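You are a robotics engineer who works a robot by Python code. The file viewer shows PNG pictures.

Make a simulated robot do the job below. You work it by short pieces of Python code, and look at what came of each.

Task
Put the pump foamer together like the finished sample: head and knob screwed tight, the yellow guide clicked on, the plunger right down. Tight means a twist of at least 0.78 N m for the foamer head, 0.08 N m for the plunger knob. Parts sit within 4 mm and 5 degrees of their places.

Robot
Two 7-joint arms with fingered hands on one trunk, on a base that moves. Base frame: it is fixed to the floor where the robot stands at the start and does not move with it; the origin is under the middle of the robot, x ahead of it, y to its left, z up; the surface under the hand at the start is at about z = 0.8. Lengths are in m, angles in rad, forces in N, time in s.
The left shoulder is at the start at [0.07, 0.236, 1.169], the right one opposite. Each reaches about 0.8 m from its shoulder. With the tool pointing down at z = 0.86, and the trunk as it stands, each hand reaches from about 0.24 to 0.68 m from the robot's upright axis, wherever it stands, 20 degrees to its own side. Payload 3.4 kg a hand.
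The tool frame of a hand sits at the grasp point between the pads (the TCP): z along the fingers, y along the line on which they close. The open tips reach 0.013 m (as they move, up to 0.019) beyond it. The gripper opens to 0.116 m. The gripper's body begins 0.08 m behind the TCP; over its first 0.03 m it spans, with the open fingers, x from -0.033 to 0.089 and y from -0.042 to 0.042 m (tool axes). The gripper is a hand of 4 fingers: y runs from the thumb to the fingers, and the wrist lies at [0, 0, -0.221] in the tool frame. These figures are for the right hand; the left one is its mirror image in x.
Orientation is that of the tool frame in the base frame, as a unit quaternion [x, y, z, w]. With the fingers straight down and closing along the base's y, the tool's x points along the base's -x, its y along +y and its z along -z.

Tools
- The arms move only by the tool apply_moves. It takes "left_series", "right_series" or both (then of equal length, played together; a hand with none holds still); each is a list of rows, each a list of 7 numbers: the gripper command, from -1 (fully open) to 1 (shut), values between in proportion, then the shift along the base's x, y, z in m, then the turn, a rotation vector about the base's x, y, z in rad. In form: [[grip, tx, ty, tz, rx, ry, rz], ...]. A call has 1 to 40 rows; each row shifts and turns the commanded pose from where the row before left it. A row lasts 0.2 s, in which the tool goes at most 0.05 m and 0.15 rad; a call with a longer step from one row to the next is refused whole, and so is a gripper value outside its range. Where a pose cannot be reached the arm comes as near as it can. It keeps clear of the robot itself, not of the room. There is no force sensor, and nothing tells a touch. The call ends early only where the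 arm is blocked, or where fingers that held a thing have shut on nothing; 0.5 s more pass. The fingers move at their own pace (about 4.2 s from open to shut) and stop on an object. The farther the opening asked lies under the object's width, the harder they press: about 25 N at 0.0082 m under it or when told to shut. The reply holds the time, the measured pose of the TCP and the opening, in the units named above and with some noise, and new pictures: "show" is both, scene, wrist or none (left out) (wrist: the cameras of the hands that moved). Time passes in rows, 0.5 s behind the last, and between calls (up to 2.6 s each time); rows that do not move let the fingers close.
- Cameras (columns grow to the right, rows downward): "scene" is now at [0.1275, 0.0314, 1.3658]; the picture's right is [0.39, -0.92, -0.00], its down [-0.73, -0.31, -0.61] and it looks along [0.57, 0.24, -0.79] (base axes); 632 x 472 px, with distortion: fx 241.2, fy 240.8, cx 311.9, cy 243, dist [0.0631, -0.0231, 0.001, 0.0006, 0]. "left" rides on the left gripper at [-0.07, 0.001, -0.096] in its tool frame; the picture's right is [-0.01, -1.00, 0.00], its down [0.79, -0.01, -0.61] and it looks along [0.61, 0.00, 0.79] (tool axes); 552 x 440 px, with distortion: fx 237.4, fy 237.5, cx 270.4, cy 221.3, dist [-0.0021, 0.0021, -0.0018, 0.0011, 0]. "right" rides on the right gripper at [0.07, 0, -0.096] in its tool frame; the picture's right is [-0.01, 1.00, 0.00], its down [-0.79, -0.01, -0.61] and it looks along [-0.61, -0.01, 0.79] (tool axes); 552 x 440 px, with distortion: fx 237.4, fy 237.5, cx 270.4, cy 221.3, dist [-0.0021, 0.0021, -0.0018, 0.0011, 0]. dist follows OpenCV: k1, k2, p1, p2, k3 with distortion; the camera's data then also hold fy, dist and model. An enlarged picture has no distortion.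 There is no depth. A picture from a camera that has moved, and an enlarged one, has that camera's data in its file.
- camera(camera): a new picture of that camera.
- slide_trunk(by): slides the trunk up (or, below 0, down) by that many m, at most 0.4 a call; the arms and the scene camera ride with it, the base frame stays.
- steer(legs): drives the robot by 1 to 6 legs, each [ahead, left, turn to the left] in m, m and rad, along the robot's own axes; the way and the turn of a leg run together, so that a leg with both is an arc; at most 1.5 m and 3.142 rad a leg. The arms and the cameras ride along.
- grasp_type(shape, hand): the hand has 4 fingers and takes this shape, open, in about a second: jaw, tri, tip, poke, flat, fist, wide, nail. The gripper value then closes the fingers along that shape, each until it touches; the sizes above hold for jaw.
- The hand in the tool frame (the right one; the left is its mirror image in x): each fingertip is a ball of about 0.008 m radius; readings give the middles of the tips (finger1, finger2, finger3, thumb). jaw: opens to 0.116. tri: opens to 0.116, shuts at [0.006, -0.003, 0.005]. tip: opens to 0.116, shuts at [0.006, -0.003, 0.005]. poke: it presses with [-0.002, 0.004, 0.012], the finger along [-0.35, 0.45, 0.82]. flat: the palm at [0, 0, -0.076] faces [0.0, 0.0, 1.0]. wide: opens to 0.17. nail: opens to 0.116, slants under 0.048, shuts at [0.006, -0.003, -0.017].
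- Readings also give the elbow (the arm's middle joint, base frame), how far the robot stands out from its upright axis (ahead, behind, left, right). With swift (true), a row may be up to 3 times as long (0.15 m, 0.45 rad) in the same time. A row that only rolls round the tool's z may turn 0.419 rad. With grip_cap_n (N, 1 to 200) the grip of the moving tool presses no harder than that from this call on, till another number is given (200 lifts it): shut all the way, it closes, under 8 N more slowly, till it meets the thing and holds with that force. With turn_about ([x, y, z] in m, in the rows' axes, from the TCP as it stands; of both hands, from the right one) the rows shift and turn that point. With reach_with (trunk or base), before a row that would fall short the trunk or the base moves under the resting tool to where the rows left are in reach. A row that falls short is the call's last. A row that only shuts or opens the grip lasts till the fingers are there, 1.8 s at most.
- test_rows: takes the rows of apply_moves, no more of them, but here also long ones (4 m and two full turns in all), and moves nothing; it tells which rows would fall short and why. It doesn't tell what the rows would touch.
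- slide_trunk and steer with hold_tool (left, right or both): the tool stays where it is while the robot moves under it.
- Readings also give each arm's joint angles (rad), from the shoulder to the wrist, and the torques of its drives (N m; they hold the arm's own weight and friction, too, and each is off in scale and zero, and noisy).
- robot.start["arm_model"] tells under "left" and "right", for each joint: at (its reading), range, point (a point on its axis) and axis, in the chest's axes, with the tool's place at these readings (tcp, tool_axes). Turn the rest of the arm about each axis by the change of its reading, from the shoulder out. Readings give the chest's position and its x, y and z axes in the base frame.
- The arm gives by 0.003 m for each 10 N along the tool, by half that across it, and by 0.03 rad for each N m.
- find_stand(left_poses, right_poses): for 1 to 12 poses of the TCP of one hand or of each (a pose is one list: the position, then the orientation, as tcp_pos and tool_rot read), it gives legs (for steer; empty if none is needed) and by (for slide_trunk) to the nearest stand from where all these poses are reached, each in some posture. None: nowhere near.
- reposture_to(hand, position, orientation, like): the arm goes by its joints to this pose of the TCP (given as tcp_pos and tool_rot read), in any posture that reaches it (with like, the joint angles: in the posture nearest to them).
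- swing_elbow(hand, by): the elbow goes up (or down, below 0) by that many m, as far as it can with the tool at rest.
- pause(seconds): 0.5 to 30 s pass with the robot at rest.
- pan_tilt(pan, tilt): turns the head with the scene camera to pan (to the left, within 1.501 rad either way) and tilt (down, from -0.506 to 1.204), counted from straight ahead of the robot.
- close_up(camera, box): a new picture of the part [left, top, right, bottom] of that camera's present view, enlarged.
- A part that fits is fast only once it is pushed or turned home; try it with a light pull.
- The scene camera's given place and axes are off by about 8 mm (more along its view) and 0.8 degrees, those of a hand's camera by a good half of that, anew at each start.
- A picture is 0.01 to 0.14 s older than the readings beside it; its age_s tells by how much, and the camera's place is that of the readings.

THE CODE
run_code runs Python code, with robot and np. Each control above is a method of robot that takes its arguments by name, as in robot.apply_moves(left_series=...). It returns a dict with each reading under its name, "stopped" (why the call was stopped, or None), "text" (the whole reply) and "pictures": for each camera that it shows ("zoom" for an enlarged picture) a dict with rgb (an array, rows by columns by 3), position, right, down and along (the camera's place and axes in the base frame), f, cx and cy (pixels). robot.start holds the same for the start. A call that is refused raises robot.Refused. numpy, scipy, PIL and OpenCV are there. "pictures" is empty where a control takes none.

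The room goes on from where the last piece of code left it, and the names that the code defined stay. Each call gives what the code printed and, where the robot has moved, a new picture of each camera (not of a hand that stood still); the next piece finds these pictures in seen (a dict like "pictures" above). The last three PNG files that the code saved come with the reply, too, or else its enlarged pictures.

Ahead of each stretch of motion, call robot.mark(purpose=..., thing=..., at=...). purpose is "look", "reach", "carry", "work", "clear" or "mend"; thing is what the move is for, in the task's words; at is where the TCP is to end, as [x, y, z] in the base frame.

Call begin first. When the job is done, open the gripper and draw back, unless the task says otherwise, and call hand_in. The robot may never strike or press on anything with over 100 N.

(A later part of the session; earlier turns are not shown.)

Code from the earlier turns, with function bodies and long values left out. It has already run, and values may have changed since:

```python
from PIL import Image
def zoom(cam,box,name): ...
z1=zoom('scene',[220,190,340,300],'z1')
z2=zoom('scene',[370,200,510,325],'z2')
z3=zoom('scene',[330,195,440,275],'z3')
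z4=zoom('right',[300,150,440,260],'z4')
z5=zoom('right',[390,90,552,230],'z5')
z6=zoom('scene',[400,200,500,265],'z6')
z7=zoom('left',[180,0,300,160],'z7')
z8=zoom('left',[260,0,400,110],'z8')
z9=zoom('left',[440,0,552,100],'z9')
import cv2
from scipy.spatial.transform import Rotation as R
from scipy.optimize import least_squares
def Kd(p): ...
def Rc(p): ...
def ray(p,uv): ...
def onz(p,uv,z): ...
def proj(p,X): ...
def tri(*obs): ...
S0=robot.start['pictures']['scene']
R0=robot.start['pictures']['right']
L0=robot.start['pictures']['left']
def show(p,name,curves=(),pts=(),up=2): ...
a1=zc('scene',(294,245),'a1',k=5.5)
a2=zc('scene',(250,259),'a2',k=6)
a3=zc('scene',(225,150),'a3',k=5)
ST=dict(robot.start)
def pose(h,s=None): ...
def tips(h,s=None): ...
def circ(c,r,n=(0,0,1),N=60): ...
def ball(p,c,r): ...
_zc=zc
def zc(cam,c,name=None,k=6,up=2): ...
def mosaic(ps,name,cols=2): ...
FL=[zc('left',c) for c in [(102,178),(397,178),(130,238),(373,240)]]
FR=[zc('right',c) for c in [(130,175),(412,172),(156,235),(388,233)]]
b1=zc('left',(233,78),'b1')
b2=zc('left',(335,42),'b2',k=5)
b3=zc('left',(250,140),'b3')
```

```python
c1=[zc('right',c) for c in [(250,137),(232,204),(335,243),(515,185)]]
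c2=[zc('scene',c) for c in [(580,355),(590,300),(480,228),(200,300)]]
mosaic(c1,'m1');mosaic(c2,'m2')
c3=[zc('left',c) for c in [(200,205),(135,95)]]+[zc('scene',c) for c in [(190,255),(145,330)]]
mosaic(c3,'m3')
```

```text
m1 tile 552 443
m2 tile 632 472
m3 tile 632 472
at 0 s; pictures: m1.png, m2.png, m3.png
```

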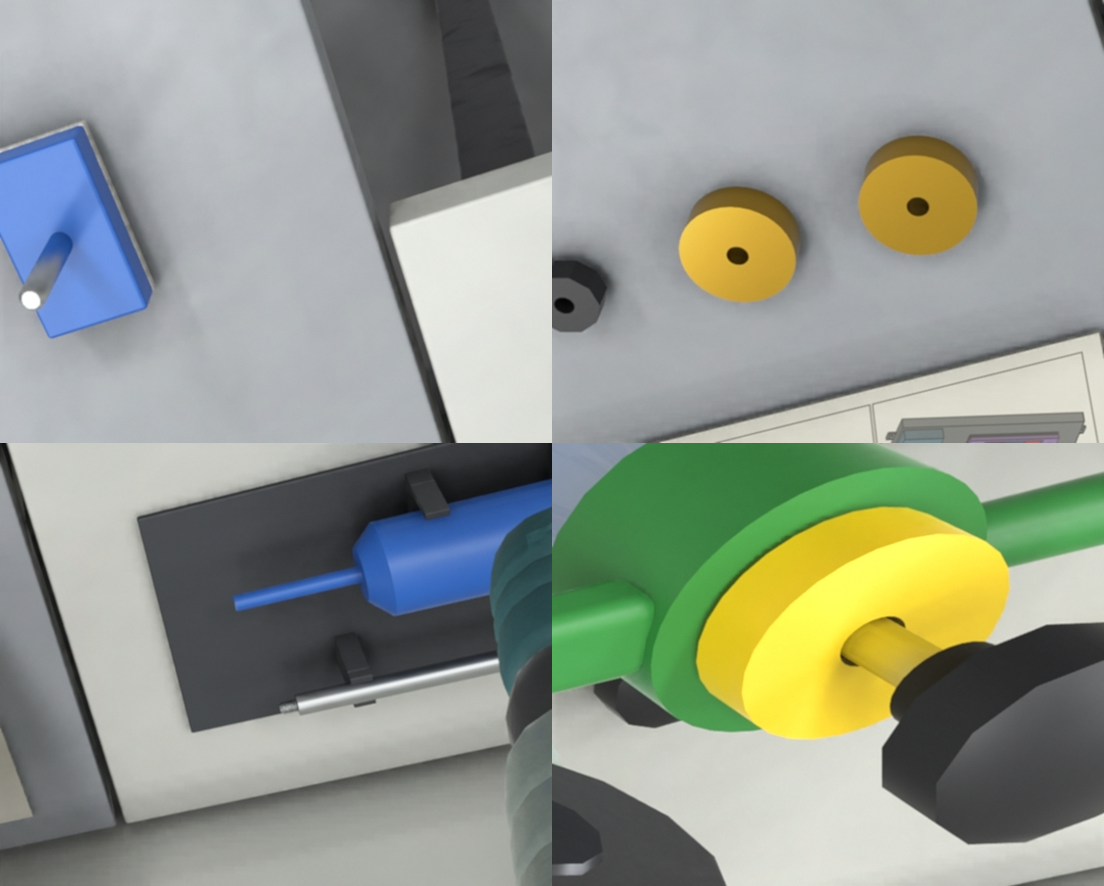

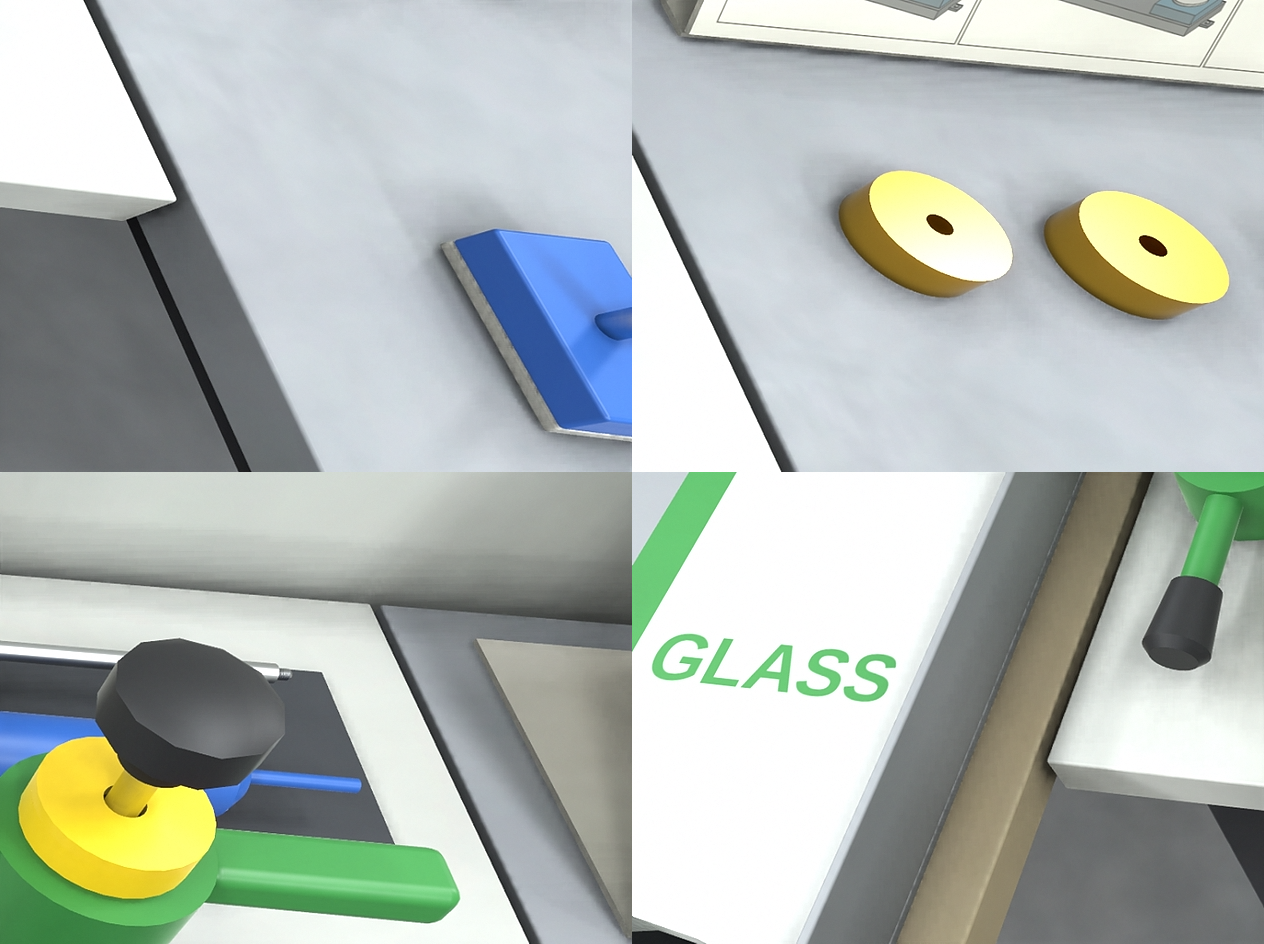

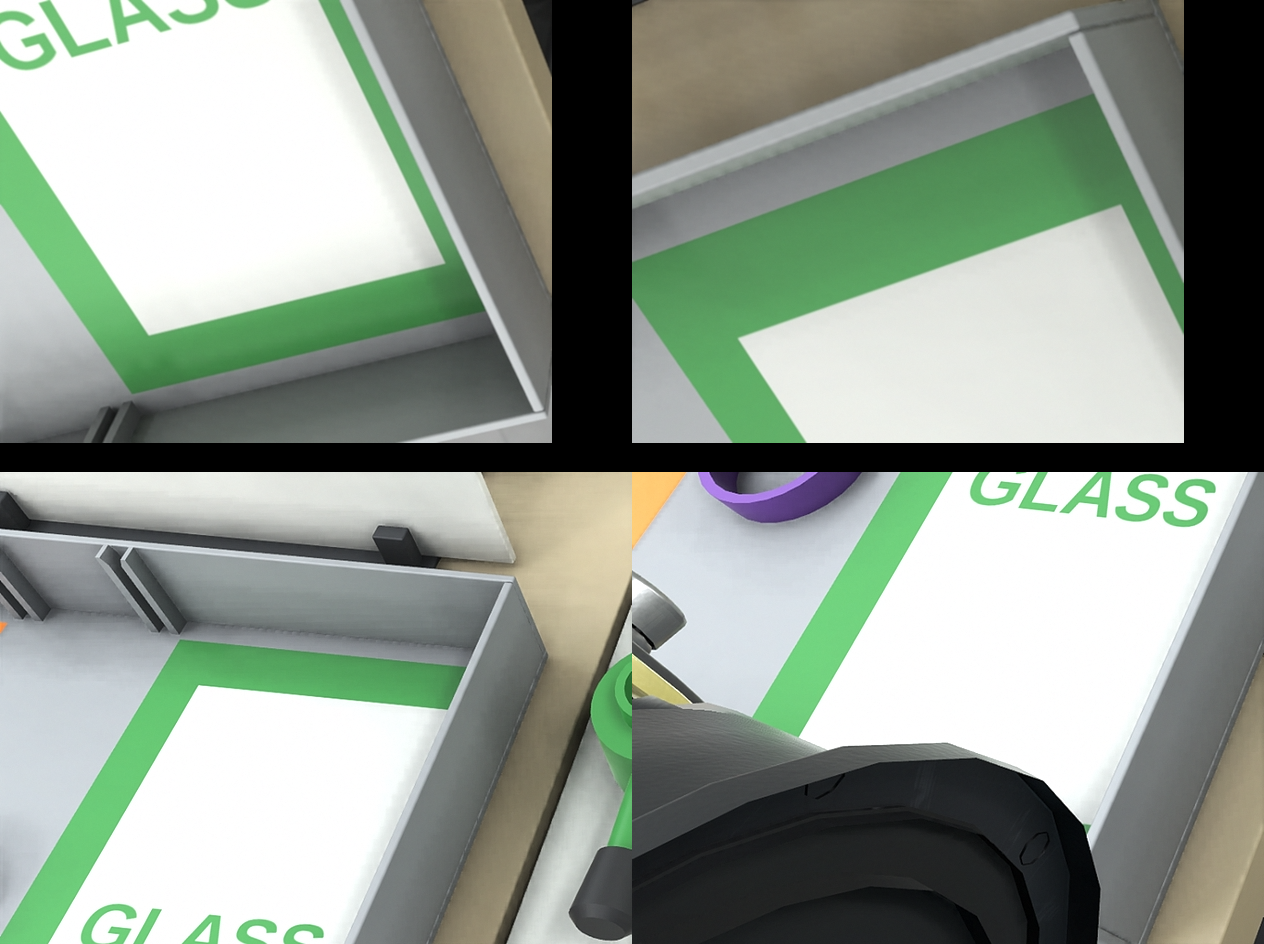

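```python
d1=zc('scene',(388,232),'d1'); d2=zc('scene',(445,247),'d2'); d3=zc('scene',(415,290),'d3')
```

```text
at 0 s; pictures: d1.png, d2.png, d3.png
```

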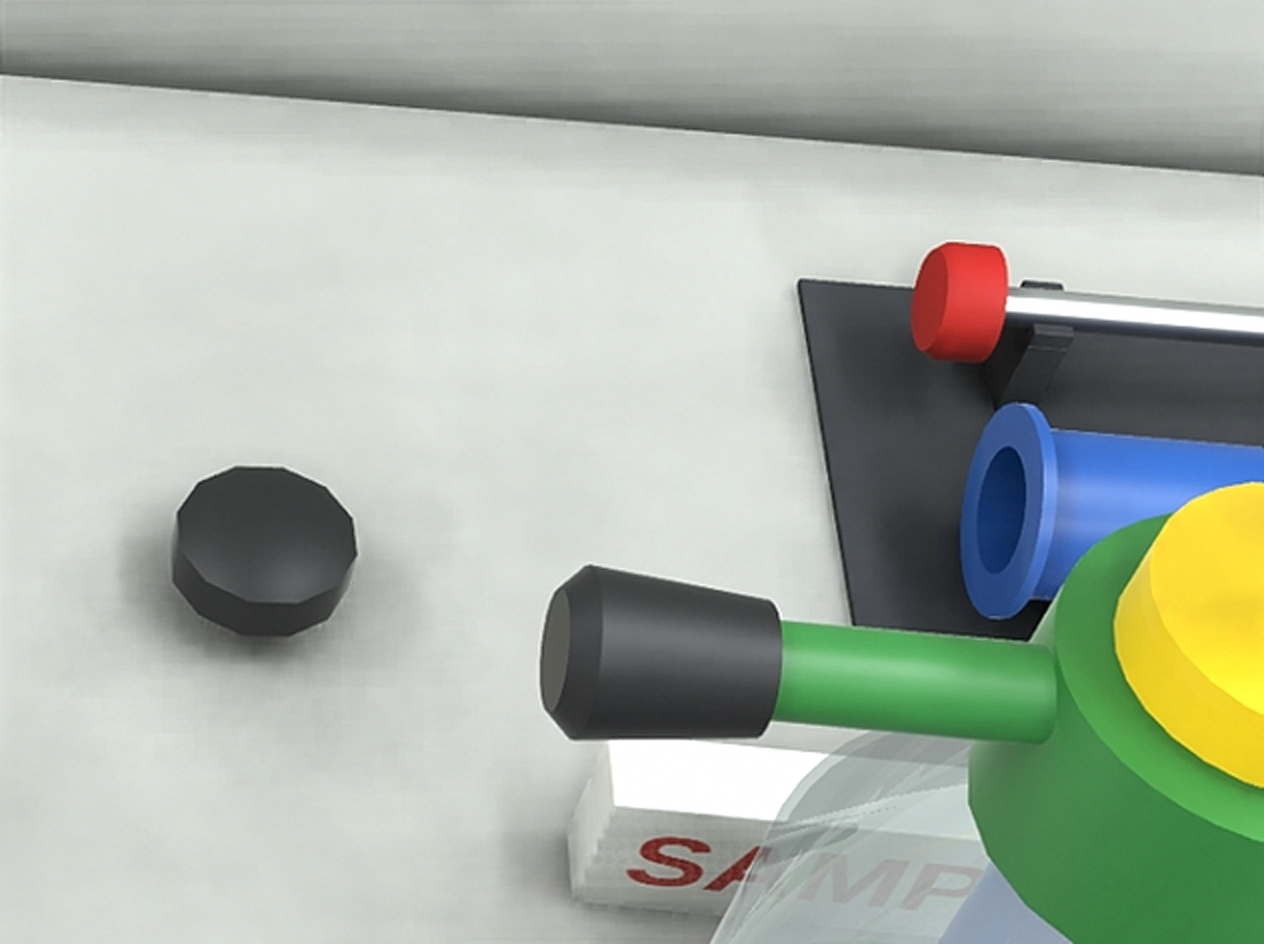

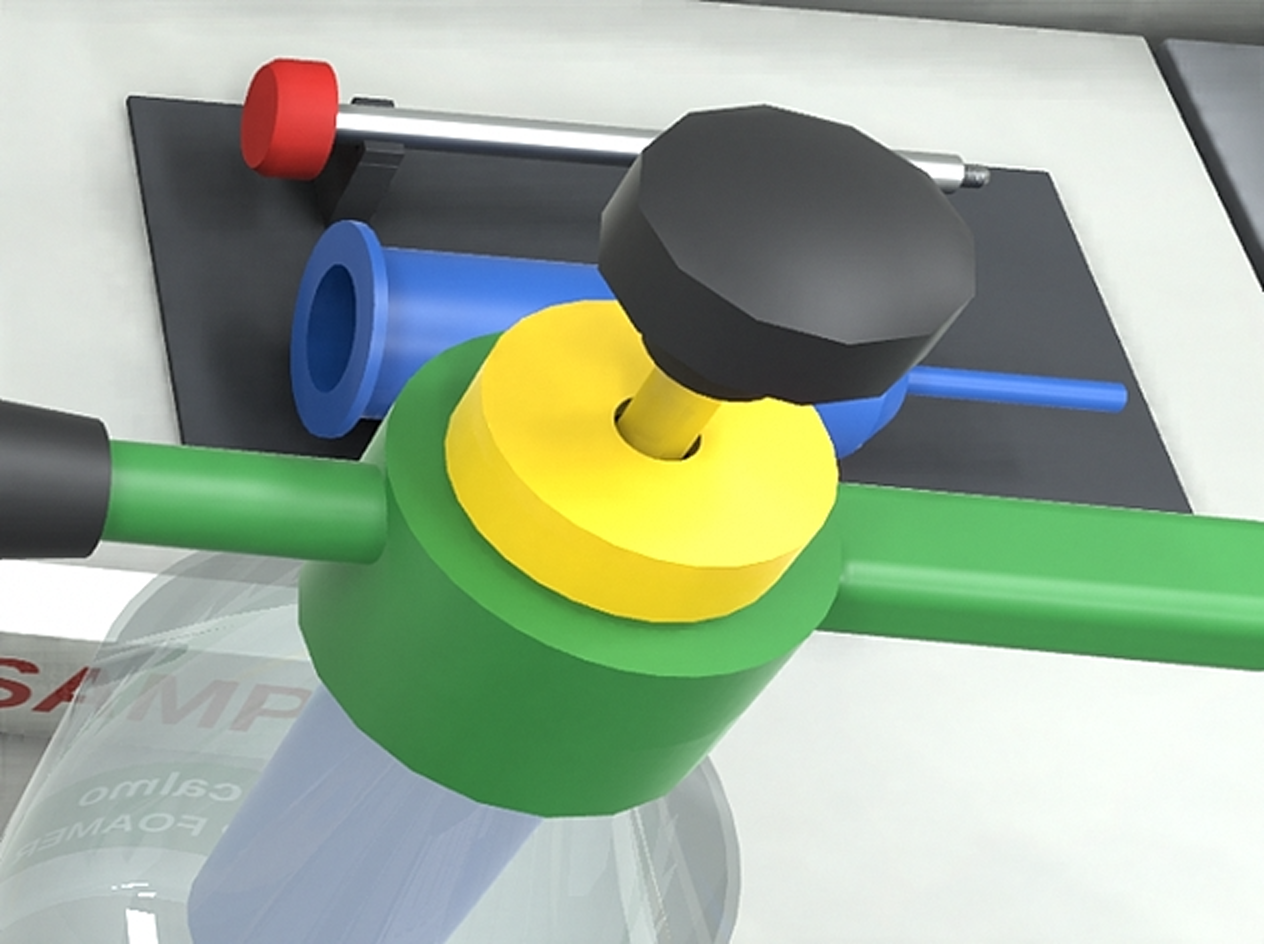

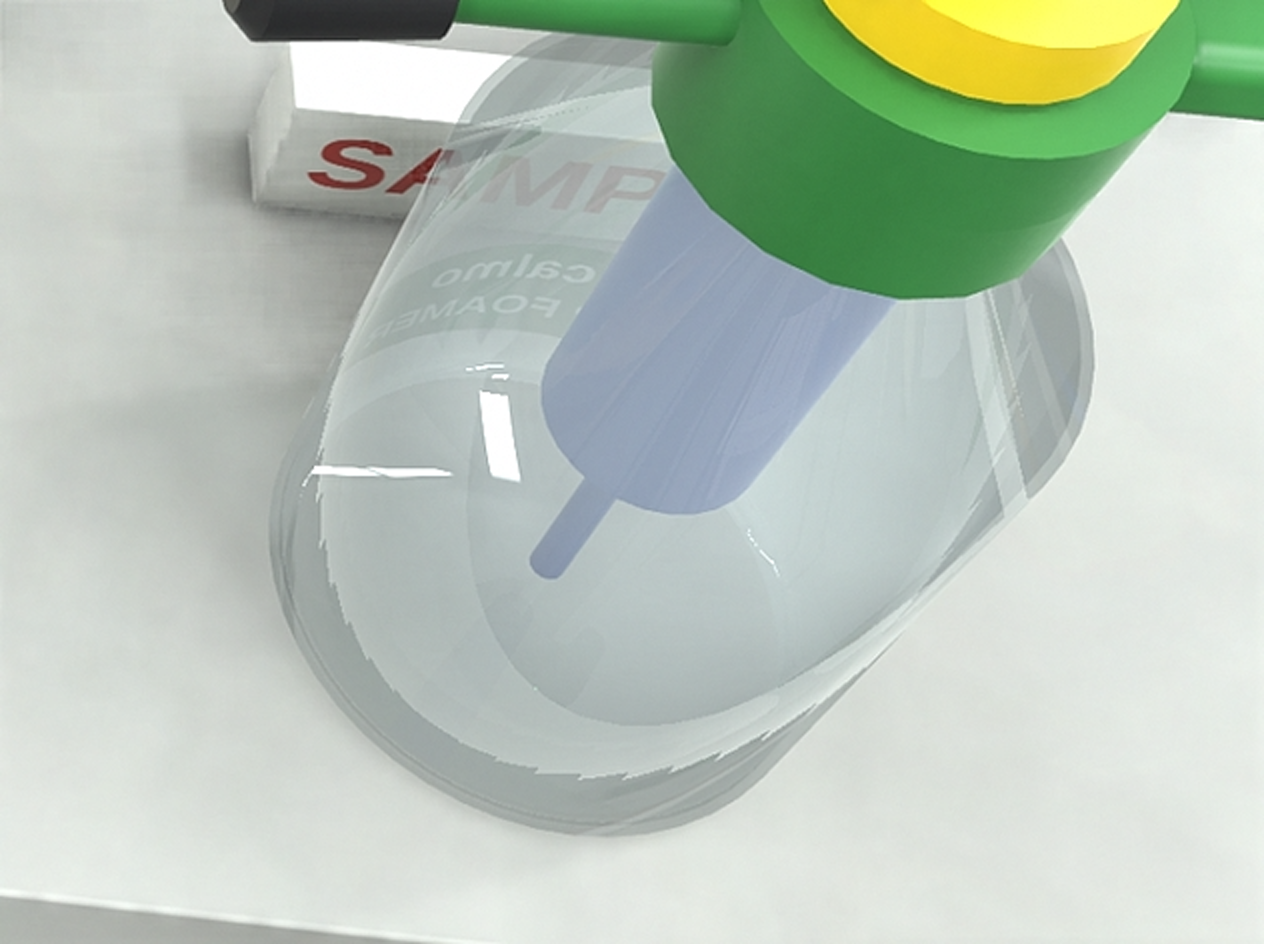

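```python
P={};PRI={};OBS=[]
def par(n,v,s=None):
    P[n]=np.array(v,float) if np.ndim(v) else float(v)
    PRI[n]=(np.array(v,float),np.array(0.2 if s is None else s,float))
for c,st,sr in (('scene',[.006,.006,.01],.012),('left',[.005,.005,.006],.007),('right',[.005,.005,.006],.007)):
    par(c+'_t',[0,0,0],st);par(c+'_r',[0,0,0],sr)
Z=np.array([0,0,1.])
def rot(v): return cv2.Rodrigues(np.array(v,float))[0]
def campose(p,Q=None):
    Q=Q or P
    if '_R' not in p: p['_R']=Rc(p)
    M=p['_R']; c=p['cam']
    o=np.array(p['position'])+M@Q[c+'_t']; M2=M@rot(Q[c+'_r'])
    g=p.get('grp')
    if g and g+'_t' in Q:
        o=o+Q[g+'_t']; M2=rot(Q[g+'_r'])@M2
    return o,M2
def fixed(p):
    o,M=campose(p); q={k:v for k,v in p.items() if k!='_R'}
    q.update(position=o,right=M[:,0],down=M[:,1],along=M[:,2]); return q
def norms(p,uvs,up=1,off=(0,0)):
    uv=(np.array(uvs,float).reshape(-1,2)-np.array(off)+0.5)/up-0.5
    K,d=Kd(p); n=cv2.undistortPoints(uv[:,None,:],K,d)[:,0]
    v=np.c_[n,np.ones(len(n))]; return v/np.linalg.norm(v,axis=1)[:,None]
def obs(kind,p,uvs,fn,up=1,off=(0,0),sig=0.0007,tag=''):
    OBS.append(dict(kind=kind,p=p,n=norms(p,uvs,up,off),fn=fn,sig=sig,tag=tag))
_T=np.linspace(0,2*np.pi,73)
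def resid(o,Q):
    if o['kind']=='raw': return np.atleast_1d(o['fn'](Q))/o['sig']
    c0,M=campose(o['p'],Q); V=o['n']@M.T; g=o['fn'](Q); k=o['kind']
    if k=='pt':
        d=(np.array(g)-c0)@M; d/=np.linalg.norm(d); return np.cross(o['n'][0],d)/o['sig']
    if k=='ball':
        c,r=g; d=c-c0; L=np.linalg.norm(d)
        return (np.linalg.norm(np.cross(V,d),axis=1)-r)/L/o['sig']
    if k=='cyl':
        c,a,r=g; d=np.array(c)-c0; N=np.cross(V,a); N/=np.linalg.norm(N,axis=1)[:,None]
        s=N@d
        return ((np.abs(s)-r) if r else s)/np.linalg.norm(d)/o['sig']
    if k=='circ':
        c,a,r=g; c=np.array(c,float); a=np.array(a,float)
        e1=np.cross(a,[1,0,0]) if abs(a[0])<0.9 else np.cross(a,[0,1,0]); e1/=np.linalg.norm(e1); e2=np.cross(a,e1)
        C=c-c0+r*1.0006*(np.outer(np.cos(_T),e1)+np.outer(np.sin(_T),e2)); C/=np.linalg.norm(C,axis=1)[:,None]
        mid=C[1:]+C[:-1]; mid/=np.linalg.norm(mid,axis=1)[:,None]
        i=np.argmax(V@mid.T,axis=1); N=np.cross(C[i],C[i+1]); N/=np.linalg.norm(N,axis=1)[:,None]
        return np.sum(N*V,axis=1)/o['sig']
def solve(names=None,ob=None,verbose=True,pr=None):
    names=list(names or P.keys()); ob=OBS if ob is None else ob
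    sz=[np.size(P[n]) for n in names]; ix=np.r_[0,np.cumsum(sz)]
    class Tr(dict):
        def __getitem__(s,k): s.used.add(k); return dict.__getitem__(s,k)
    dep=[];ln=[]
    for o in ob:
        t=Tr(P);t.used=set(); ln.append(len(resid(o,t))); dep.append(t.used)
    oi=np.r_[0,np.cumsum(ln)]
    def un(x):
        Q=dict(P)
        for k,n in enumerate(names): Q[n]=x[ix[k]:ix[k+1]].copy() if np.ndim(P[n]) else x[ix[k]]
        return Q
    m=np.concatenate([np.atleast_1d(PRI[n][0]) for n in names]); s=np.concatenate([np.broadcast_to(PRI[n][1],(np.size(P[n]),)) for n in names])
    def f(x):
        Q=un(x); return np.concatenate([resid(o,Q) for o in ob]+[(x-m)/s])
    def jac(x):
        f0=f(x); J=np.zeros((len(f0),len(x)))
        for k,n in enumerate(names):
            js=[j for j in range(len(ob)) if n in dep[j]]
            for i in range(ix[k],ix[k+1]):
                y=x.copy(); y[i]+=1e-7; Q=un(y)
                for j in js: J[oi[j]:oi[j+1],i]=(resid(ob[j],Q)-f0[oi[j]:oi[j+1]])/1e-7
                J[oi[-1]+i,i]=1/s[i]
        return J
    x0=np.concatenate([np.atleast_1d(P[n]) for n in names])
    r=least_squares(f,x0,jac=jac,loss='soft_l1',f_scale=2,x_scale=0.003,max_nfev=60)
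    P.update(un(r.x)); sd=np.sqrt(np.diag(np.linalg.pinv(r.jac.T@r.jac)))
    if verbose:
        for k,n in enumerate(names):
            if pr is None or any(n.startswith(a) for a in pr): print(n,np.round(P[n],4),'+-',np.round(sd[ix[k]:ix[k+1]],4))
        print('rms',np.sqrt(np.mean(r.fun[:oi[-1]]**2)),'bad:',[(j,o['tag'],round(float(np.sqrt(np.mean(resid(o,P)**2))),1)) for j,o in enumerate(ob) if np.sqrt(np.mean(resid(o,P)**2))>1.8])
def xyz(xy,z): return np.array([xy[0],xy[1],z])
def hz(a): return np.array([np.cos(a),np.sin(a),0])
# fingertips
par('rt',0.0082,0.001)
NT={'right':np.array([[.019,.066,.005],[-.019,.066,.005],[-.019,-.0664,.005],[.019,-.0664,.005]])}
NT['left']=NT['right']*[-1,1,1]
def W(h,v,s=None):
    p,M=pose(h,s); return p+M@np.array(v)
def tipobs(p,h,i,uvs,up=1,off=(0,0),c=None,sig=0.004):
    c=W(h,NT[h][i]) if c is None else c
    obs('ball',p,uvs,lambda Q,c=c:(c,Q['rt']),up,off,sig,'tip%s%d'%(h,i))
tipobs(FL[0],'left',0,[(245,103),(294,94),(337,104),(376,122),(403,148),(419,179),(424,215)])
tipobs(FL[1],'left',3,[(706,232),(708,198),(725,164),(750,137),(785,117),(826,108),(872,118)],off=(552,0))
tipobs(FL[2],'left',1,[(268,576),(304,570),(334,573),(360,586),(381,603),(393,628),(397,660)],off=(0,443))
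tipobs(FL[3],'left',2,[(738,660),(741,630),(755,603),(775,585),(803,572),(833,569),(865,576)],off=(552,443))
tipobs(FR[0],'right',3,[(248,119),(291,110),(331,117),(364,134),(390,161),(404,194),(410,229)])
tipobs(FR[1],'right',0,[(694,224),(698,188),(714,156),(740,130),(772,111),(811,103),(855,111)],off=(552,0))
tipobs(FR[2],'right',2,[(252,574),(285,569),(315,573),(340,585),(360,603),(372,628),(375,660)],off=(0,443))
tipobs(FR[3],'right',1,[(726,655),(728,622),(741,597),(761,579),(786,566),(816,562),(850,567)],off=(552,443))
tipobs(a3,'left',1,[(205,581),(232,599),(258,604),(284,598),(301,580),(305,555)],2,sig=0.003)
tipobs(a3,'left',0,[(365,466),(387,482),(412,486),(436,480),(450,462),(453,438)],2,sig=0.003)
tipobs(a3,'left',2,[(922,770),(935,793),(955,808),(978,814),(1000,811)],2,sig=0.003)
tipobs(a3,'left',3,[(1050,630),(1062,655),(1080,669),(1102,675),(1122,672)],2,sig=0.003)
# table
par('zt',0.78);par('tc',[0.259,0.34]);par('ta',0.29);par('tw',0.78);par('td',0.45)
def tcorner(i,j): return lambda Q: xyz(Q['tc'],Q['zt'])+i*Q['tw']*hz(Q['ta']-np.pi/2)+j*Q['td']*hz(Q['ta'])
obs('pt',b3,(416,723),tcorner(0,0),2,sig=.001,tag='FL');obs('pt',c2[3],(1047,763),tcorner(0,0),off=(632,472),sig=.001,tag='FL')
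obs('pt',c1[0],(390,226),tcorner(1,0),sig=.001,tag='FR');obs('pt',c2[0],(176,201),tcorner(1,0),sig=.001,tag='FR')
obs('pt',c1[2],(125,824),tcorner(1,1),off=(0,443),sig=.001,tag='BR');obs('pt',d2,(1144,36),tcorner(1,1),2,sig=.001,tag='BR')
obs('pt',z1,(231,14),tcorner(0,1),sig=.0015,tag='BL')
def lm(name,*ob):
    if name not in P:
        X,_=tri(*[(fixed(p),(np.array(uv,float)-off+0.5)/up-0.5) for p,uv,up,off in ob]); par(name,X)
    for p,uv,up,off in ob: obs('pt',p,uv,lambda Q,n=name:Q[n],up,off,tag=name)
O=(0,0)
lm('l_w1',(c1[1],(918,206),1,(552,0)),(c2[1],(939.5,224),1,(632,0)))
lm('l_w2',(c1[1],(737.5,255.5),1,(552,0)),(c2[1],(1152.5,245),1,(632,0)))
lm('l_card',(c1[1],(1082,353),1,(552,0)),(c2[1],(718,22),1,(632,0)))
lm('l_matBR',(c1[2],(192,732),1,(0,443)),(d2,(1048,171),2,O))
lm('l_g1',(c3[1],(738,338),1,(632,0)),(c3[2],(198,685),1,(0,472)))
lm('l_gL',(c3[0],(70,53),1,O),(c2[3],(703,682),1,(632,472)))
OBS.append(dict(kind='raw',fn=lambda Q:[Q['l_w1'][2]-Q['l_w2'][2],Q['l_g1'][2]-Q['l_gL'][2]],sig=0.0002,tag='flat'))
# head on table
par('h0',[0.413,0.334]);par('h_top',0.06);par('h_cap',0.05);par('h_ri',0.014);par('h_ro',0.018);par('h_R',0.03)
def hc(z,r): return lambda Q:(xyz(Q['h0'],Q['zt']+(Q[z] if z else 0)),Z,Q[r])
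obs('circ',b1,[(394,425),(403,365),(432,320),(480,293),(545,292),(600,322),(648,388),(663,460),(652,520),(606,578),(543,598),(480,581),(425,527)],hc('h_top','h_ri'),2,tag='hri')
obs('circ',b1,[(359,420),(368,355),(410,285),(505,243),(585,263),(650,320),(697,450),(680,535)],hc('h_top','h_ro'),2,tag='hro')
obs('circ',b1,[(269,390),(282,280),(325,195),(430,115),(600,115),(690,175),(775,290),(812,440),(790,570),(730,665),(570,732),(460,702),(360,622),(295,510)],hc('h_cap','h_R'),2,tag='hR')
obs('circ',a2,[(540,385),(556,346),(590,323),(625,318),(665,330),(686,365),(672,403),(640,427),(603,433),(560,420)],hc('h_top','h_ri'),2,tag='hri')
obs('circ',a2,[(521,385),(540,340),(580,311),(630,302),(680,319),(706,365),(690,410),(650,440),(600,449),(548,432)],hc('h_top','h_ro'),2,tag='hro')
obs('circ',a2,[(473,425),(488,370),(520,335),(745,330),(774,390),(755,455),(700,507),(620,531),(540,518),(490,478)],hc('h_cap','h_R'),2,tag='hR')
obs('circ',a2,[(622,628),(668,626),(713,612),(753,588),(782,556),(797,520)],hc(None,'h_R'),2,sig=.001,tag='hbot')
# bottle
par('b0',[0.45,0.23]);par('b_h',0.18);par('b_rm',0.024);par('b_R',0.052);par('b_sh',0.13)
obs('circ',b2,[(293,449),(339,643),(879,447),(842,181),(655,62),(540,780),(425,155),(770,670)],lambda Q:(xyz(Q['b0'],Q['zt']+Q['b_h']),Z,Q['b_rm']),2,sig=.0015,tag='brim')
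obs('circ',a1,[(545,82),(681,84),(484,192),(534,237),(662,239),(608,69),(598,250),(732,160),(478,160)],lambda Q:(xyz(Q['b0'],Q['zt']+Q['b_h']),Z,Q['b_rm']),2,sig=.001,tag='brim')
obs('circ',a1,[(367,365),(380,305),(420,245),(470,210),(780,205),(830,245),(865,300),(875,350)],lambda Q:(xyz(Q['b0'],Q['zt']+Q['b_sh']),Z,Q['b_R']),2,sig=.001,tag='bsh')
obs('circ',b2,[(958,0),(987,100),(1002,270),(980,440),(935,580),(855,735),(740,868),(0,760),(70,868)],lambda Q:(xyz(Q['b0'],Q['zt']+Q['b_sh']),Z,Q['b_R']),2,sig=.001,tag='bsh')
obs('cyl',a1,[(385,485),(410,590),(872,470),(866,620)],lambda Q:(xyz(Q['b0'],Q['zt']+.06),Z,Q['b_R']),2,sig=.001,tag='bside')
# sample
par('s0',[0.468,-0.086]);par('s_hb',0.17);par('s_gt',0.235);par('g_R',0.022);par('g_h',0.014);par('g_ri',0.005)
def sc(zf,r): return lambda Q:(xyz(Q['s0'],Q['zt']+zf(Q)),Z,Q[r])
obs('circ',d2,[(481,395),(497,345),(540,310),(590,300),(505,465),(580,531),(660,562),(730,567),(800,543),(837,475),(822,418)],sc(lambda Q:Q['s_gt'],'g_R'),2,tag='sg')
obs('circ',c1[3],[(743,685),(760,635),(820,573),(880,543),(940,532),(990,546),(1009,585),(998,622),(860,730),(805,739),(760,724)],sc(lambda Q:Q['s_gt'],'g_R'),off=(552,443),sig=.001,tag='sg')
obs('circ',d2,[(445,455),(470,522),(540,586),(620,617),(690,622),(750,603)],sc(lambda Q:Q['s_gt']-Q['g_h'],'g_R'),2,tag='sgb')
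obs('circ',c1[3],[(697,660),(712,612),(770,552),(840,516),(900,507)],sc(lambda Q:Q['s_gt']-Q['g_h'],'g_R'),off=(552,443),sig=.001,tag='sgb')
obs('circ',d2,[(614,418),(622,402),(630,446),(670,461),(692,455),(702,438)],sc(lambda Q:Q['s_gt'],'g_ri'),2,tag='sgi')
obs('circ',d2,[(386,450),(405,385),(460,343),(405,530),(480,608),(580,659),(680,676),(770,660)],sc(lambda Q:Q['s_hb']+Q['h_cap'],'h_R'),2,tag='scap')
obs('circ',c1[3],[(651,660),(672,592),(740,523),(820,480),(900,466),(960,481),(986,520),(680,718),(730,731)],sc(lambda Q:Q['s_hb']+Q['h_cap'],'h_R'),off=(552,443),sig=.001,tag='scap')
obs('circ',d2,[(299,617),(318,673),(357,727),(413,772),(480,803),(550,818),(616,814),(670,792)],sc(lambda Q:Q['s_hb'],'h_R'),2,tag='shb')
par('s_dip',0.015)
for p,uv,up in ((d3,(546,563),2),(z5,(149,128),1),(z9,(412,144),1)): obs('pt',p,uv,lambda Q:xyz(Q['s0'],Q['zt']+Q['s_dip']),up,sig=.0015,tag='sdip')
import time;t0=time.time();solve();print(time.time()-t0)
```

```text
scene_t [ 0.0026  0.0011 -0.0073] +- [0.0009 0.0009 0.0008]
scene_r [ 0.002   0.0075 -0.004 ] +- [0.0019 0.0016 0.0012]
left_t [0.0079 0.0021 0.0022] +- [0.0004 0.0004 0.0004]
left_r [-0.0015  0.0008 -0.0007] +- [0.0025 0.0022 0.0015]
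right_t [-0.0015  0.0018 -0.0063] +- [0.0005 0.0004 0.0005]
right_r [0.0023 0.0031 0.0077] +- [0.0021 0.0026 0.001 ]
rt 0.0077 +- [0.0002]
zt 0.7992 +- [0.0012]
tc [0.2575 0.3297] +- [0.0009 0.0009]
ta 0.2881 +- [0.0014]
tw 0.7704 +- [0.0016]
td 0.434 +- [0.0013]
l_w1 [ 0.6231 -0.4647  0.8163] +- [0.0016 0.0014 0.002 ]
l_w2 [ 0.646  -0.5415  0.8163] +- [0.0017 0.0016 0.002 ]
l_card [ 0.7033 -0.3982  0.8122] +- [0.0019 0.0013 0.002 ]
l_matBR [ 0.8229 -0.2592  0.8014] +- [0.0023 0.0012 0.0022]
l_g1 [0.3476 0.5519 0.8051] +- [0.001  0.0017 0.0016]
l_gL [0.2295 0.4799 0.805 ] +- [0.001  0.0014 0.0016]
h0 [0.4093 0.3243] +- [0.0007 0.0006]
h_top 0.0525 +- [0.0004]
h_cap 0.0399 +- [0.0003]
h_ri 0.0159 +- [0.0001]
h_ro 0.02 +- [0.0001]
h_R 0.033 +- [0.0001]
b0 [0.4509 0.2101] +- [0.0004 0.0003]
b_h 0.1901 +- [0.0009]
b_rm 0.025 +- [0.0001]
b_R 0.0557 +- [0.0002]
b_sh 0.1298 +- [0.0009]
s0 [ 0.4638 -0.0911] +- [0.0007 0.0007]
s_hb 0.1736 +- [0.001]
s_gt 0.2302 +- [0.0009]
g_R 0.0251 +- [0.0001]
g_h 0.0139 +- [0.0003]
g_ri 0.0061 +- [0.0002]
s_dip 0.0122 +- [0.0012]
rms 0.5529654873572079 bad: []
0.8000743389129639
at 0 s; pictures: none, as the robot has not moved
```

```python
OBS.append(dict(kind='raw',fn=lambda Q:[Q['zt']-0.8],sig=0.002,tag='zt'))
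# guide on table
par('g0',[0.61,0.27]);par('g_top',0.014)
obs('circ',a1,[(617,140),(630,105),(665,84),(710,78),(755,90),(780,112),(788,140),(775,172),(745,193),(690,201),(640,183)],lambda Q:(xyz(Q['g0'],Q['zt']+Q['g_top']),Z,Q['g_R']),2,sig=.001,tag='g')
obs('circ',a1,[(681,139),(702,124),(723,139),(702,153)],lambda Q:(xyz(Q['g0'],Q['zt']+Q['g_top']),Z,Q['g_ri']),2,sig=.001,tag='gi')
obs('circ',a1,[(620,183),(635,208),(665,226),(705,231),(755,217),(780,195)],lambda Q:(xyz(Q['g0'],Q['zt']),Z,Q['g_R']),2,sig=.001,tag='gb')
# knob (12-gon)
par('k0',[0.585,0.08]);par('k_a',0.);par('k_R',0.022);par('k_top',0.025);par('k_h',0.014);par('s_kt',0.27);par('s_ka',0.)
def kv(c,zf,a,i): return lambda Q: xyz(Q[c],Q['zt']+zf(Q))+Q['k_R']*hz(Q[a]+i*np.pi/6)
def polyobs(p,uvs,c,zf,a,up=1,off=(0,0),sig=.001):
    cen=xyz(P[c],P['zt']+zf(P)); pts=[onz(fixed(p),(np.array(u,float)-off+.5)/up-.5,cen[2]) for u in uvs]
    an=np.array([np.arctan2(*(q-cen)[[1,0]]) for q in pts]); print(np.round(np.degrees(an)),np.round([np.linalg.norm(q-cen) for q in pts],4))
polyobs(d1,[(236,466),(283,467),(324,483),(351,513),(357,549),(341,581),(305,601),(257,604),(212,588),(183,556),(177,515),(198,483)],'k0',lambda Q:Q['k_top'],'k_a',2)
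polyobs(d2,[(690,112),(765,104),(849,126),(922,172),(969,234),(974,293),(932,335),(850,344),(757,319),(679,267),(638,205),(643,150)],'s0',lambda Q:Q['s_kt'],'s_ka',2)
# barrel
par('c0',[0.665,-0.09,0.835]);par('c_a',0.288-np.pi/2);par('c_Rf',0.026);par('c_ri',0.015);par('c_R',0.02);par('c_L',0.18);par('c_Lb',0.125);par('c_rd',0.003);par('c_ft',0.003)
def cc(l,r): return lambda Q:(Q['c0']+(Q[l] if l else 0)*hz(Q['c_a']),hz(Q['c_a']),Q[r])
obs('circ',d2,[(338,264),(350,275),(356,310),(350,355),(337,385),(324,394),(311,380),(307,345),(313,300),(325,273)],cc(None,'c_ri'),2,tag='cri')
obs('circ',d2,[(345,221),(318,243),(300,290),(291,350),(297,402),(315,433),(368,255),(374,310),(365,370),(348,415)],cc(None,'c_Rf'),2,tag='cRf')
obs('circ',d2,[(380,250),(388,305),(380,365),(362,415)],cc('c_ft','c_Rf'),2,tag='cRf2')
obs('cyl',d2,[(390,247),(490,256),(595,265),(372,418),(383,419)],cc(None,'c_R'),2,tag='cR')
obs('cyl',c1[2],[(385,517),(470,498),(545,481),(410,612),(490,596)],cc(None,'c_R'),off=(0,443),sig=.001,tag='cR')
obs('circ',c1[2],[(371,521),(384,560),(393,600),(396,614)],cc('c_Lb','c_R'),off=(0,443),sig=.001,tag='cLb')
obs('cyl',d2,[(920,367),(1110,383),(915,394),(1110,412)],cc('c_L','c_rd'),2,tag='crd')
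obs('cyl',c1[2],[(240,596),(350,570),(242,609),(352,584)],cc('c_L','c_rd'),off=(0,443),tag='crd')
obs('pt',d2,(1120,398),lambda Q:cc('c_L','c_rd')(Q)[0],2,sig=.001,tag='cL');obs('pt',c1[2],(236,604),lambda Q:cc('c_L','c_rd')(Q)[0],off=(0,443),sig=.001,tag='cL')
# plunger
par('p0',[0.74,-0.06,0.835]);par('p_a',0.288-np.pi/2);par('p_r0',0.012);par('p_R',0.014);par('p_h',0.016);par('p_rr',0.004);par('p_Ls',0.17);par('p_L',0.178);par('p_rt',0.003)
def pc(l,r): return lambda Q:(Q['p0']+(Q[l] if l else 0)*hz(Q['p_a']),hz(Q['p_a']),Q[r])
obs('circ',d2,[(263,69),(274,80),(277,110),(270,150),(256,168),(244,150),(241,122),(248,88)],pc(None,'p_r0'),2,sig=.001,tag='pr0')
obs('circ',d2,[(328,63),(337,85),(338,115),(331,155),(318,177)],pc('p_h','p_R'),2,tag='pR')
obs('cyl',d2,[(285,58),(320,61),(275,178),(305,181)],pc('p_h','p_R'),2,tag='pRs')
obs('cyl',d2,[(345,104),(500,117),(650,130),(345,138),(500,151),(630,162),(910,151),(955,155),(950,191)],pc('p_h','p_rr'),2,tag='prr')
obs('cyl',c1[2],[(305,695),(400,676),(490,658),(305,713),(400,694),(490,676)],pc('p_Ls','p_rr'),off=(0,443),tag='prr')
obs('circ',d2,[(962,158),(965,172),(961,187)],pc('p_Ls','p_rr'),2,sig=.001,tag='pLs')
obs('pt',c1[2],(298,705),lambda Q:pc('p_Ls','p_rr')(Q)[0],off=(0,443),sig=.001,tag='pLs')
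obs('pt',c1[2],(281,709),lambda Q:pc('p_L','p_rr')(Q)[0],off=(0,443),sig=.001,tag='pL');obs('pt',d2,(985,177),lambda Q:pc('p_L','p_rr')(Q)[0],2,sig=.001,tag='pL')
obs('cyl',d2,[(975,164),(975,188)],pc('p_L','p_rt'),2,tag='prt')
solve(pr=['zt','g','c','p','scene'])
```

```text
[  22.   -2.  -23.  -44.  -67.  -91. -119. -155.  165.  121.   79.   47.] [0.0265 0.0288 0.0301 0.0293 0.0268 0.0238 0.0201 0.0169 0.0153 0.0157 0.019  0.023 ]
[  31.    8.  -14.  -36.  -60.  -85. -113. -147.  169.  124.   87.   58.] [0.0267 0.029  0.0298 0.029  0.027  0.0244 0.0208 0.0168 0.0147 0.0158 0.0192 0.023 ]
scene_t [ 0.0023  0.0014 -0.0076] +- [0.0009 0.0008 0.0008]
scene_r [ 0.0026  0.0081 -0.0034] +- [0.0018 0.0015 0.0011]
zt 0.7992 +- [0.0011]
g_R 0.0251 +- [0.0001]
g_h 0.0138 +- [0.0003]
g_ri 0.0061 +- [0.0002]
g0 [0.6212 0.2718] +- [0.0011 0.0007]
g_top 0.0132 +- [0.0007]
c0 [ 0.6601 -0.085   0.8335] +- [0.0018 0.0007 0.0019]
c_a -1.2837 +- [0.0026]
c_Rf 0.0256 +- [0.0003]
c_ri 0.0155 +- [0.0003]
c_R 0.0207 +- [0.0002]
c_L 0.1818 +- [0.0008]
c_Lb 0.1201 +- [0.001]
c_rd 0.0031 +- [0.0002]
c_ft 0.0031 +- [0.0004]
p0 [ 0.7258 -0.0585  0.8333] +- [0.0017 0.0007 0.0017]
p_a -1.2833 +- [0.0031]
p_r0 0.0129 +- [0.0006]
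p_R 0.0151 +- [0.0003]
p_h 0.0141 +- [0.0005]
p_rr 0.0042 +- [0.0002]
p_Ls 0.1709 +- [0.0007]
p_L 0.1784 +- [0.0008]
p_rt 0.003 +- [0.0005]
rms 0.5564639746453116 bad: []
at 0 s; pictures: none, as the robot has not moved
```

```python
par('k_R',0.022)
kpts=[(236,466),(283,467),(324,483),(351,513),(357,549),(341,581),(305,601),(257,604),(212,588),(183,556),(177,515),(198,483)]
obs('circ',d1,kpts,lambda Q:(xyz(Q['k0'],Q['zt']+Q['k_top']),Z,Q['k_R']),2,tag='k')
obs('circ',d1,[(172,582),(196,615),(238,635),(286,636),(326,616),(349,584)],lambda Q:(xyz(Q['k0'],Q['zt']+Q['k_top']-Q['k_h']),Z,Q['k_R']),2,tag='kb')
obs('circ',d2,[(690,112),(765,104),(849,126),(922,172),(969,234),(974,293),(932,335),(850,344),(757,319),(679,267),(638,205),(643,150)],sc(lambda Q:Q['s_kt'],'k_R'),2,tag='sk')
obs('circ',d2,[(602,214),(598,267),(808,406),(887,395)],sc(lambda Q:Q['s_kt']-Q['k_h'],'k_R'),2,tag='skb')
obs('circ',c1[3],[(937,784),(937,824),(970,844),(1028,841),(972,735)],sc(lambda Q:Q['s_kt'],'k_R'),off=(552,443),sig=.001,tag='sk')
obs('circ',c1[3],[(882,745),(882,785),(1040,626)],sc(lambda Q:Q['s_kt']-Q['k_h'],'k_R'),off=(552,443),sig=.001,tag='skb')
par('s_kb',0.25);par('k_rh',0.01)
obs('circ',c1[3],[(890,703),(897,682),(920,660),(950,647),(980,641),(896,718)],sc(lambda Q:Q['s_kb'],'k_rh'),off=(552,443),sig=.001,tag='skh')
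obs('circ',d2,[(643,340),(660,368),(700,394),(740,401)],sc(lambda Q:Q['s_kb'],'k_rh'),2,tag='skh')
OBS.append(dict(kind='raw',fn=lambda Q:[Q['k_top']-(Q['s_kt']-Q['s_kb'])],sig=0.0005,tag='kh'))
solve(pr=['k','s_'])
u=hz(P['c_a']);f=hz(P['c_a']+np.pi/2)
def bl(X,o): d=X-o; return np.round([d@u,d@f,X[2]],4)
print('barrel posts')
for uv in [(670,569),(819,532)]: print(bl(onz(fixed(FR[3]),np.array(uv)-(552,443),0.835),P['c0']))
for uv in [(653,533),(798,497)]: print(' foot',bl(onz(fixed(FR[3]),np.array(uv)-(552,443),0.802),P['c0']))
print('rod posts')
for p,uv in [(d2,(384/2,148/2)),(d2,(373/2,101/2)),(c1[2],(360,678-443)),(c1[2],(365,702-443))]: print(bl(onz(fixed(p),uv,0.835),P['p0']))
print('head handle end',onz(fixed(a2),(738/2,75/2),0.838)-xyz(P['h0'],P['zt']),'nozzle',tri((fixed(a2),(500/2,859/2)),(fixed(b3),(615/2,510/2)))[0]-xyz(P['h0'],P['zt']))
for uv in [(698,80),(778,85),(628,290),(705,290)]: print(onz(fixed(a2),np.array(uv)/2,0.837)-xyz(P['h0'],P['zt']))
print('sample handle end',onz(fixed(c2[2]),(450,880-472),1.005)-xyz(P['s0'],0),'nozzle',onz(fixed(d1),(555/2,650/2),1.005)-xyz(P['s0'],0))
print('tray corner',tri((fixed(c3[2]),(513,577-472)),(fixed(c3[1]),(1083-632,30))))
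print('sign',onz(fixed(d1),(608/2,741/2),0.82),onz(fixed(d1),(613/2,806/2),0.82))
sc_=robot.camera(camera='scene')['pictures']['scene'];show(sc_,'o1')
```

```text
s_hb 0.1732 +- [0.0009]
s_gt 0.2298 +- [0.0008]
s_dip 0.0117 +- [0.0012]
k0 [0.5897 0.0765] +- [0.001  0.0005]
k_a -0.0 +- [0.2]
k_R 0.022 +- [0.0001]
k_top 0.0275 +- [0.0007]
k_h 0.013 +- [0.0003]
s_kt 0.2759 +- [0.0009]
s_ka 0.0 +- [0.2]
s_kb 0.2484 +- [0.0009]
k_rh 0.0097 +- [0.0004]
rms 0.5502036208059882 bad: []
barrel posts
[ 0.0962 -0.0272  0.835 ]
[ 0.0372 -0.028   0.835 ]
 foot [ 0.0938 -0.0214  0.802 ]
 foot [ 0.0333 -0.0218  0.802 ]
rod posts
[ 0.0288 -0.0098  0.835 ]
[0.0288 0.0067 0.835 ]
[ 0.142  -0.0111  0.835 ]
[0.1414 0.0047 0.835 ]
head handle end [0.0976 0.0284 0.0388] nozzle [-0.1032 -0.0317  0.0327]
[0.093  0.0371 0.0378]
[0.0993 0.0183 0.0378]
[0.0302 0.0182 0.0378]
[0.0372 0.0018 0.0378]
sample handle end [ 0.031  -0.1019  1.005 ] nozzle [-0.0323  0.103   1.005 ]
tray corner (array([0.4276, 0.4105, 0.864 ]), [0.0001, 0.0001])
sign [ 0.5663 -0.0136  0.82  ] [ 0.5487 -0.0186  0.82  ]
at 0 s; pictures: o1.png
```

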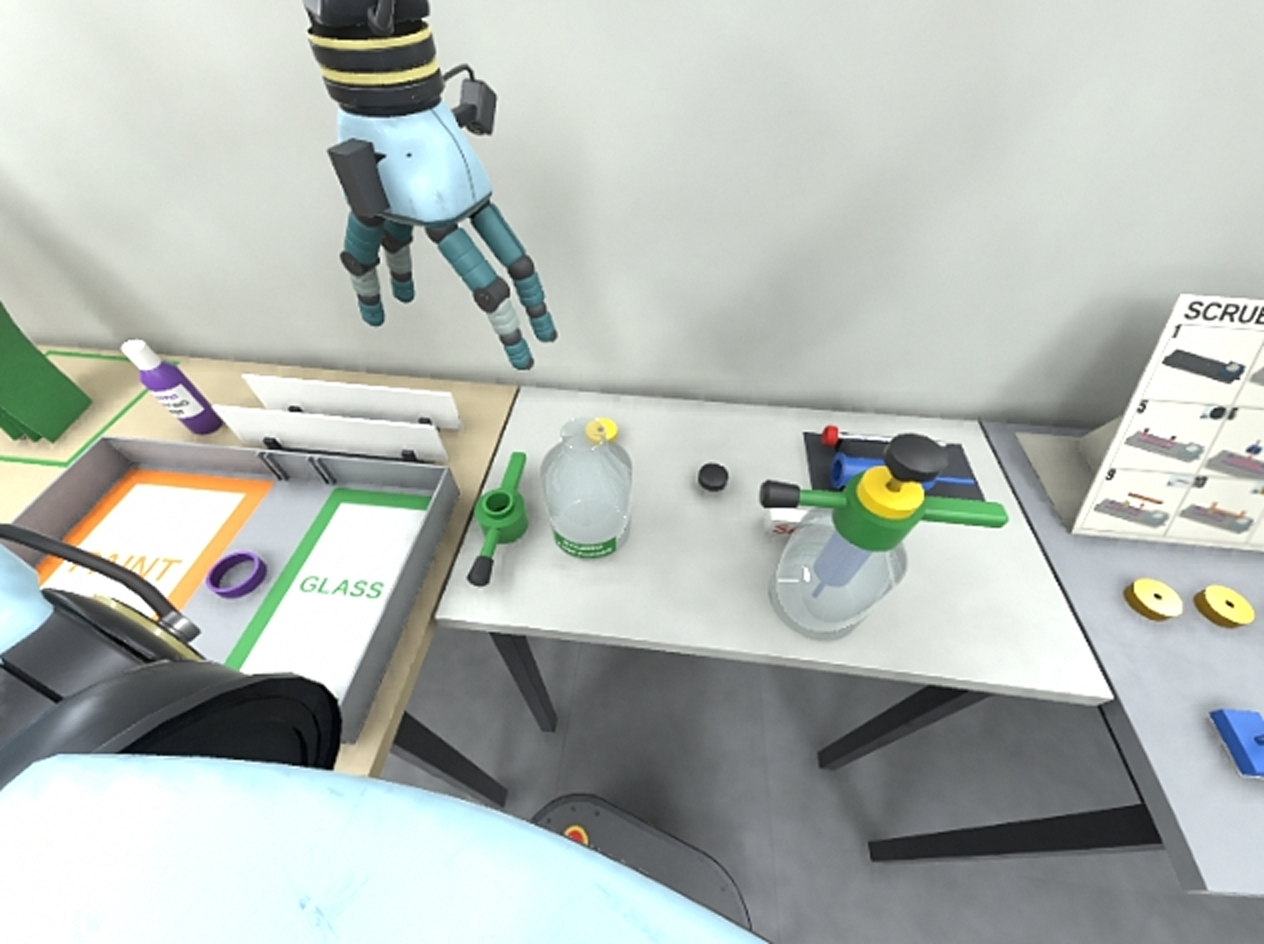

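```python
AM={h:{k:np.array(v,float) for k,v in robot.start['arm_model'][h].items()} for h in ('left','right')}
def chest(s=None):
    s=s or ST
    return np.array(s['chest position'],float),np.array(s['chest axes'],float).T
def fk(h,q,ch):
    m=AM[h]; Rm=np.eye(3); t=np.zeros(3); pts=[];ax=[]
    for i in range(7):
        p=Rm@m['point'][i]+t; a=Rm@m['axis'][i]; a/=np.linalg.norm(a); pts.append(p);ax.append(a)
        D=rot(a*(q[i]-m['at'][i])); Rm=D@Rm; t=D@(t-p)+p
    c,C=ch
    return C@(Rm@m['tcp']+t)+c, C@Rm@m['tool_axes'].T, np.array(pts)@C.T+c, np.array(ax)@C.T
def rv(M): return R.from_matrix(M).as_rotvec()
def jacob(h,q,ch):
    p,M,pts,ax=fk(h,q,ch); return np.r_[np.cross(ax,p-pts).T,ax.T]
def ik(h,p,M,q,ch,it=40):
    q=np.array(q,float); lo,hi=AM[h]['range'].T
    for _ in range(it):
        a,A,pts,ax=fk(h,q,ch); e=np.r_[p-a,0.3*rv(M@A.T)]
        if np.linalg.norm(e)<2e-4: break
        J=np.r_[np.cross(ax,a-pts).T,0.3*ax.T]
        d=J.T@np.linalg.solve(J@J.T+1e-4*np.eye(6),e)
        blk=((q>=hi-0.031)&(d>0))|((q<=lo+0.031)&(d<0))
        if blk.any():
            J[:,blk]=0; d=J.T@np.linalg.solve(J@J.T+1e-4*np.eye(6),e)
        q=np.clip(q+d*min(1,0.3/max(abs(d).max(),1e-9)),lo+.03,hi-.03)
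    return q,np.linalg.norm(e)
def frame(z,x):
    z=np.array(z,float);z/=np.linalg.norm(z); x=np.array(x,float); x=x-z*(x@z); x/=np.linalg.norm(x)
    return np.stack([x,np.cross(z,x),z],1)
TA=P['ta'];F=hz(TA);Lf=hz(TA+np.pi/2)
def T(f,l,z): return f*F+l*Lf+z*Z
def toT(X): X=np.array(X); return np.stack([X@F,X@Lf,X[...,2]],-1)
for h in ('left','right'): print(fk(h,ST[h+'_joint angles'],chest())[0],ST[h+'_tcp_pos'],fk(h,ST[h+'_joint angles'],chest())[2][3],ST[h+'_elbow'])
Mb=frame(-Z,Lf); pb=P['c0']+0.0*u
p,M=pose('right')
r=robot.test_rows(right_series=[[-1,*(pb+[0,0,.15]-p),*rv(Mb@M.T)],[-1,0,0,-.15,0,0,0]]);print(r)
print(robot.find_stand(right_poses=[[*pb,*R.from_matrix(Mb).as_quat()],[*(P['p0']+0.12*u),*R.from_matrix(frame(-Z,-Lf)).as_quat()]]))
# room: wooden table corner, robot base and column
Lx=fixed(L0);Sx=fixed(S0);Rx=fixed(R0)
print('wood corner',toT(onz(Lx,(261,226),0.8)),'tray near corner',toT(onz(Lx,(245,236),0.864)))
print('grey table corner',toT(onz(Rx,(237,47),0.8)))
for z in (0.15,0.25): print('base outline',[np.round(onz(Sx,uv,z)[:2],3) for uv in [(268,407),(290,397),(350,427),(372,450)]],[np.round(onz(Lx,uv,z)[:2],3) for uv in [(382,126),(372,190),(281,190),(304,181),(350,181)]])
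print('table legs feet',toT(onz(Sx,(275,364),0)),toT(onz(Sx,(412,381),0)),toT(onz(Sx,(436,426),0)),toT(onz(Sx,(250,400),0)))
print('PIP left finger1',tri((fixed(a3),(375/2,168/2)),(Lx,(48,243))))
e1=zc('scene',(205,75),'e1',k=3);e2=zc('left',(430,310),'e2',k=2)
```

```text
[0.3835 0.2762 1.1506] [0.3857, 0.2771, 1.1502] [0.1247 0.436  1.3494] [0.1245, 0.436, 1.3494]
[ 0.3811 -0.4065  1.2056] [0.3829, -0.4068, 1.204] [ 0.0891 -0.4459  1.3473] [0.0905, -0.4456, 1.3473]
{'stopped': None, 'text': 'right hand would fall short: row 1, 2 (row 1: joint 1, 2, 7 at its end (1 is at the shoulder); short by 0.178 m and 0.471 rad; no clear posture reaches the last pose from here; it does with the base 0.1 m ahead and 0.0 to the left; it does with the tool turned by [0.157, -0.506, 0.0] rad about the base axes; with reach_with the robot looks for a place from which the rows are in reach)\nright fingertips at the last pose, as now bent (base frame): [[0.717, -0.047, 0.829], [0.728, -0.084, 0.829], [0.601, -0.121, 0.829], [0.591, -0.085, 0.829]]', 'right hand would fall short': 'row 1, 2 (row 1: joint 1, 2, 7 at its end (1 is at the shoulder); short by 0.178 m and 0.471 rad; no clear posture reaches the last pose from here; it does with the base 0.1 m ahead and 0.0 to the left; it does with the tool turned by [0.157, -0.506, 0.0] rad about the base axes; with reach_with the robot looks for a place from which the rows are in reach)', 'right fingertips at the last pose, as now bent (base frame)': [[0.717, -0.047, 0.829], [0.728, -0.084, 0.829], [0.601, -0.121, 0.829], [0.591, -0.085, 0.829]], 'pictures': {}}
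{'stopped': None, 'text': 'legs: [[0.225, 0.0, 0.0]]\nby: -0.1', 'legs': [[0.225, 0.0, 0.0]], 'by': -0.1, 'pictures': {}}
wood corner [0.1769 0.2471 0.8   ] tray near corner [0.2085 0.2708 0.864 ]
grey table corner [ 0.1772 -0.534   0.8   ]
base outline [array([0.145, 0.223]), array([0.21 , 0.154]), array([ 0.215, -0.108]), array([ 0.183, -0.203])] [array([ 0.153, -0.231]), array([-0.171, -0.274]), array([-0.175,  0.205]), array([-0.121,  0.089]), array([-0.119, -0.147])]
base outline [array([0.143, 0.207]), array([0.203, 0.144]), array([ 0.207, -0.097]), array([ 0.178, -0.184])] [array([ 0.181, -0.185]), array([-0.114, -0.225]), array([-0.118,  0.211]), array([-0.069,  0.106]), array([-0.067, -0.109])]
table legs feet [0.3894 0.1999 0.    ] [ 0.3952 -0.4837  0.    ] [ 0.2321 -0.5614  0.    ] [0.229  0.2846 0.    ]
PIP left finger1 (array([0.4068, 0.3321, 1.1923]), [0.0018, 0.0018])
at 0 s; pictures: scene, e1.png, e2.png
```

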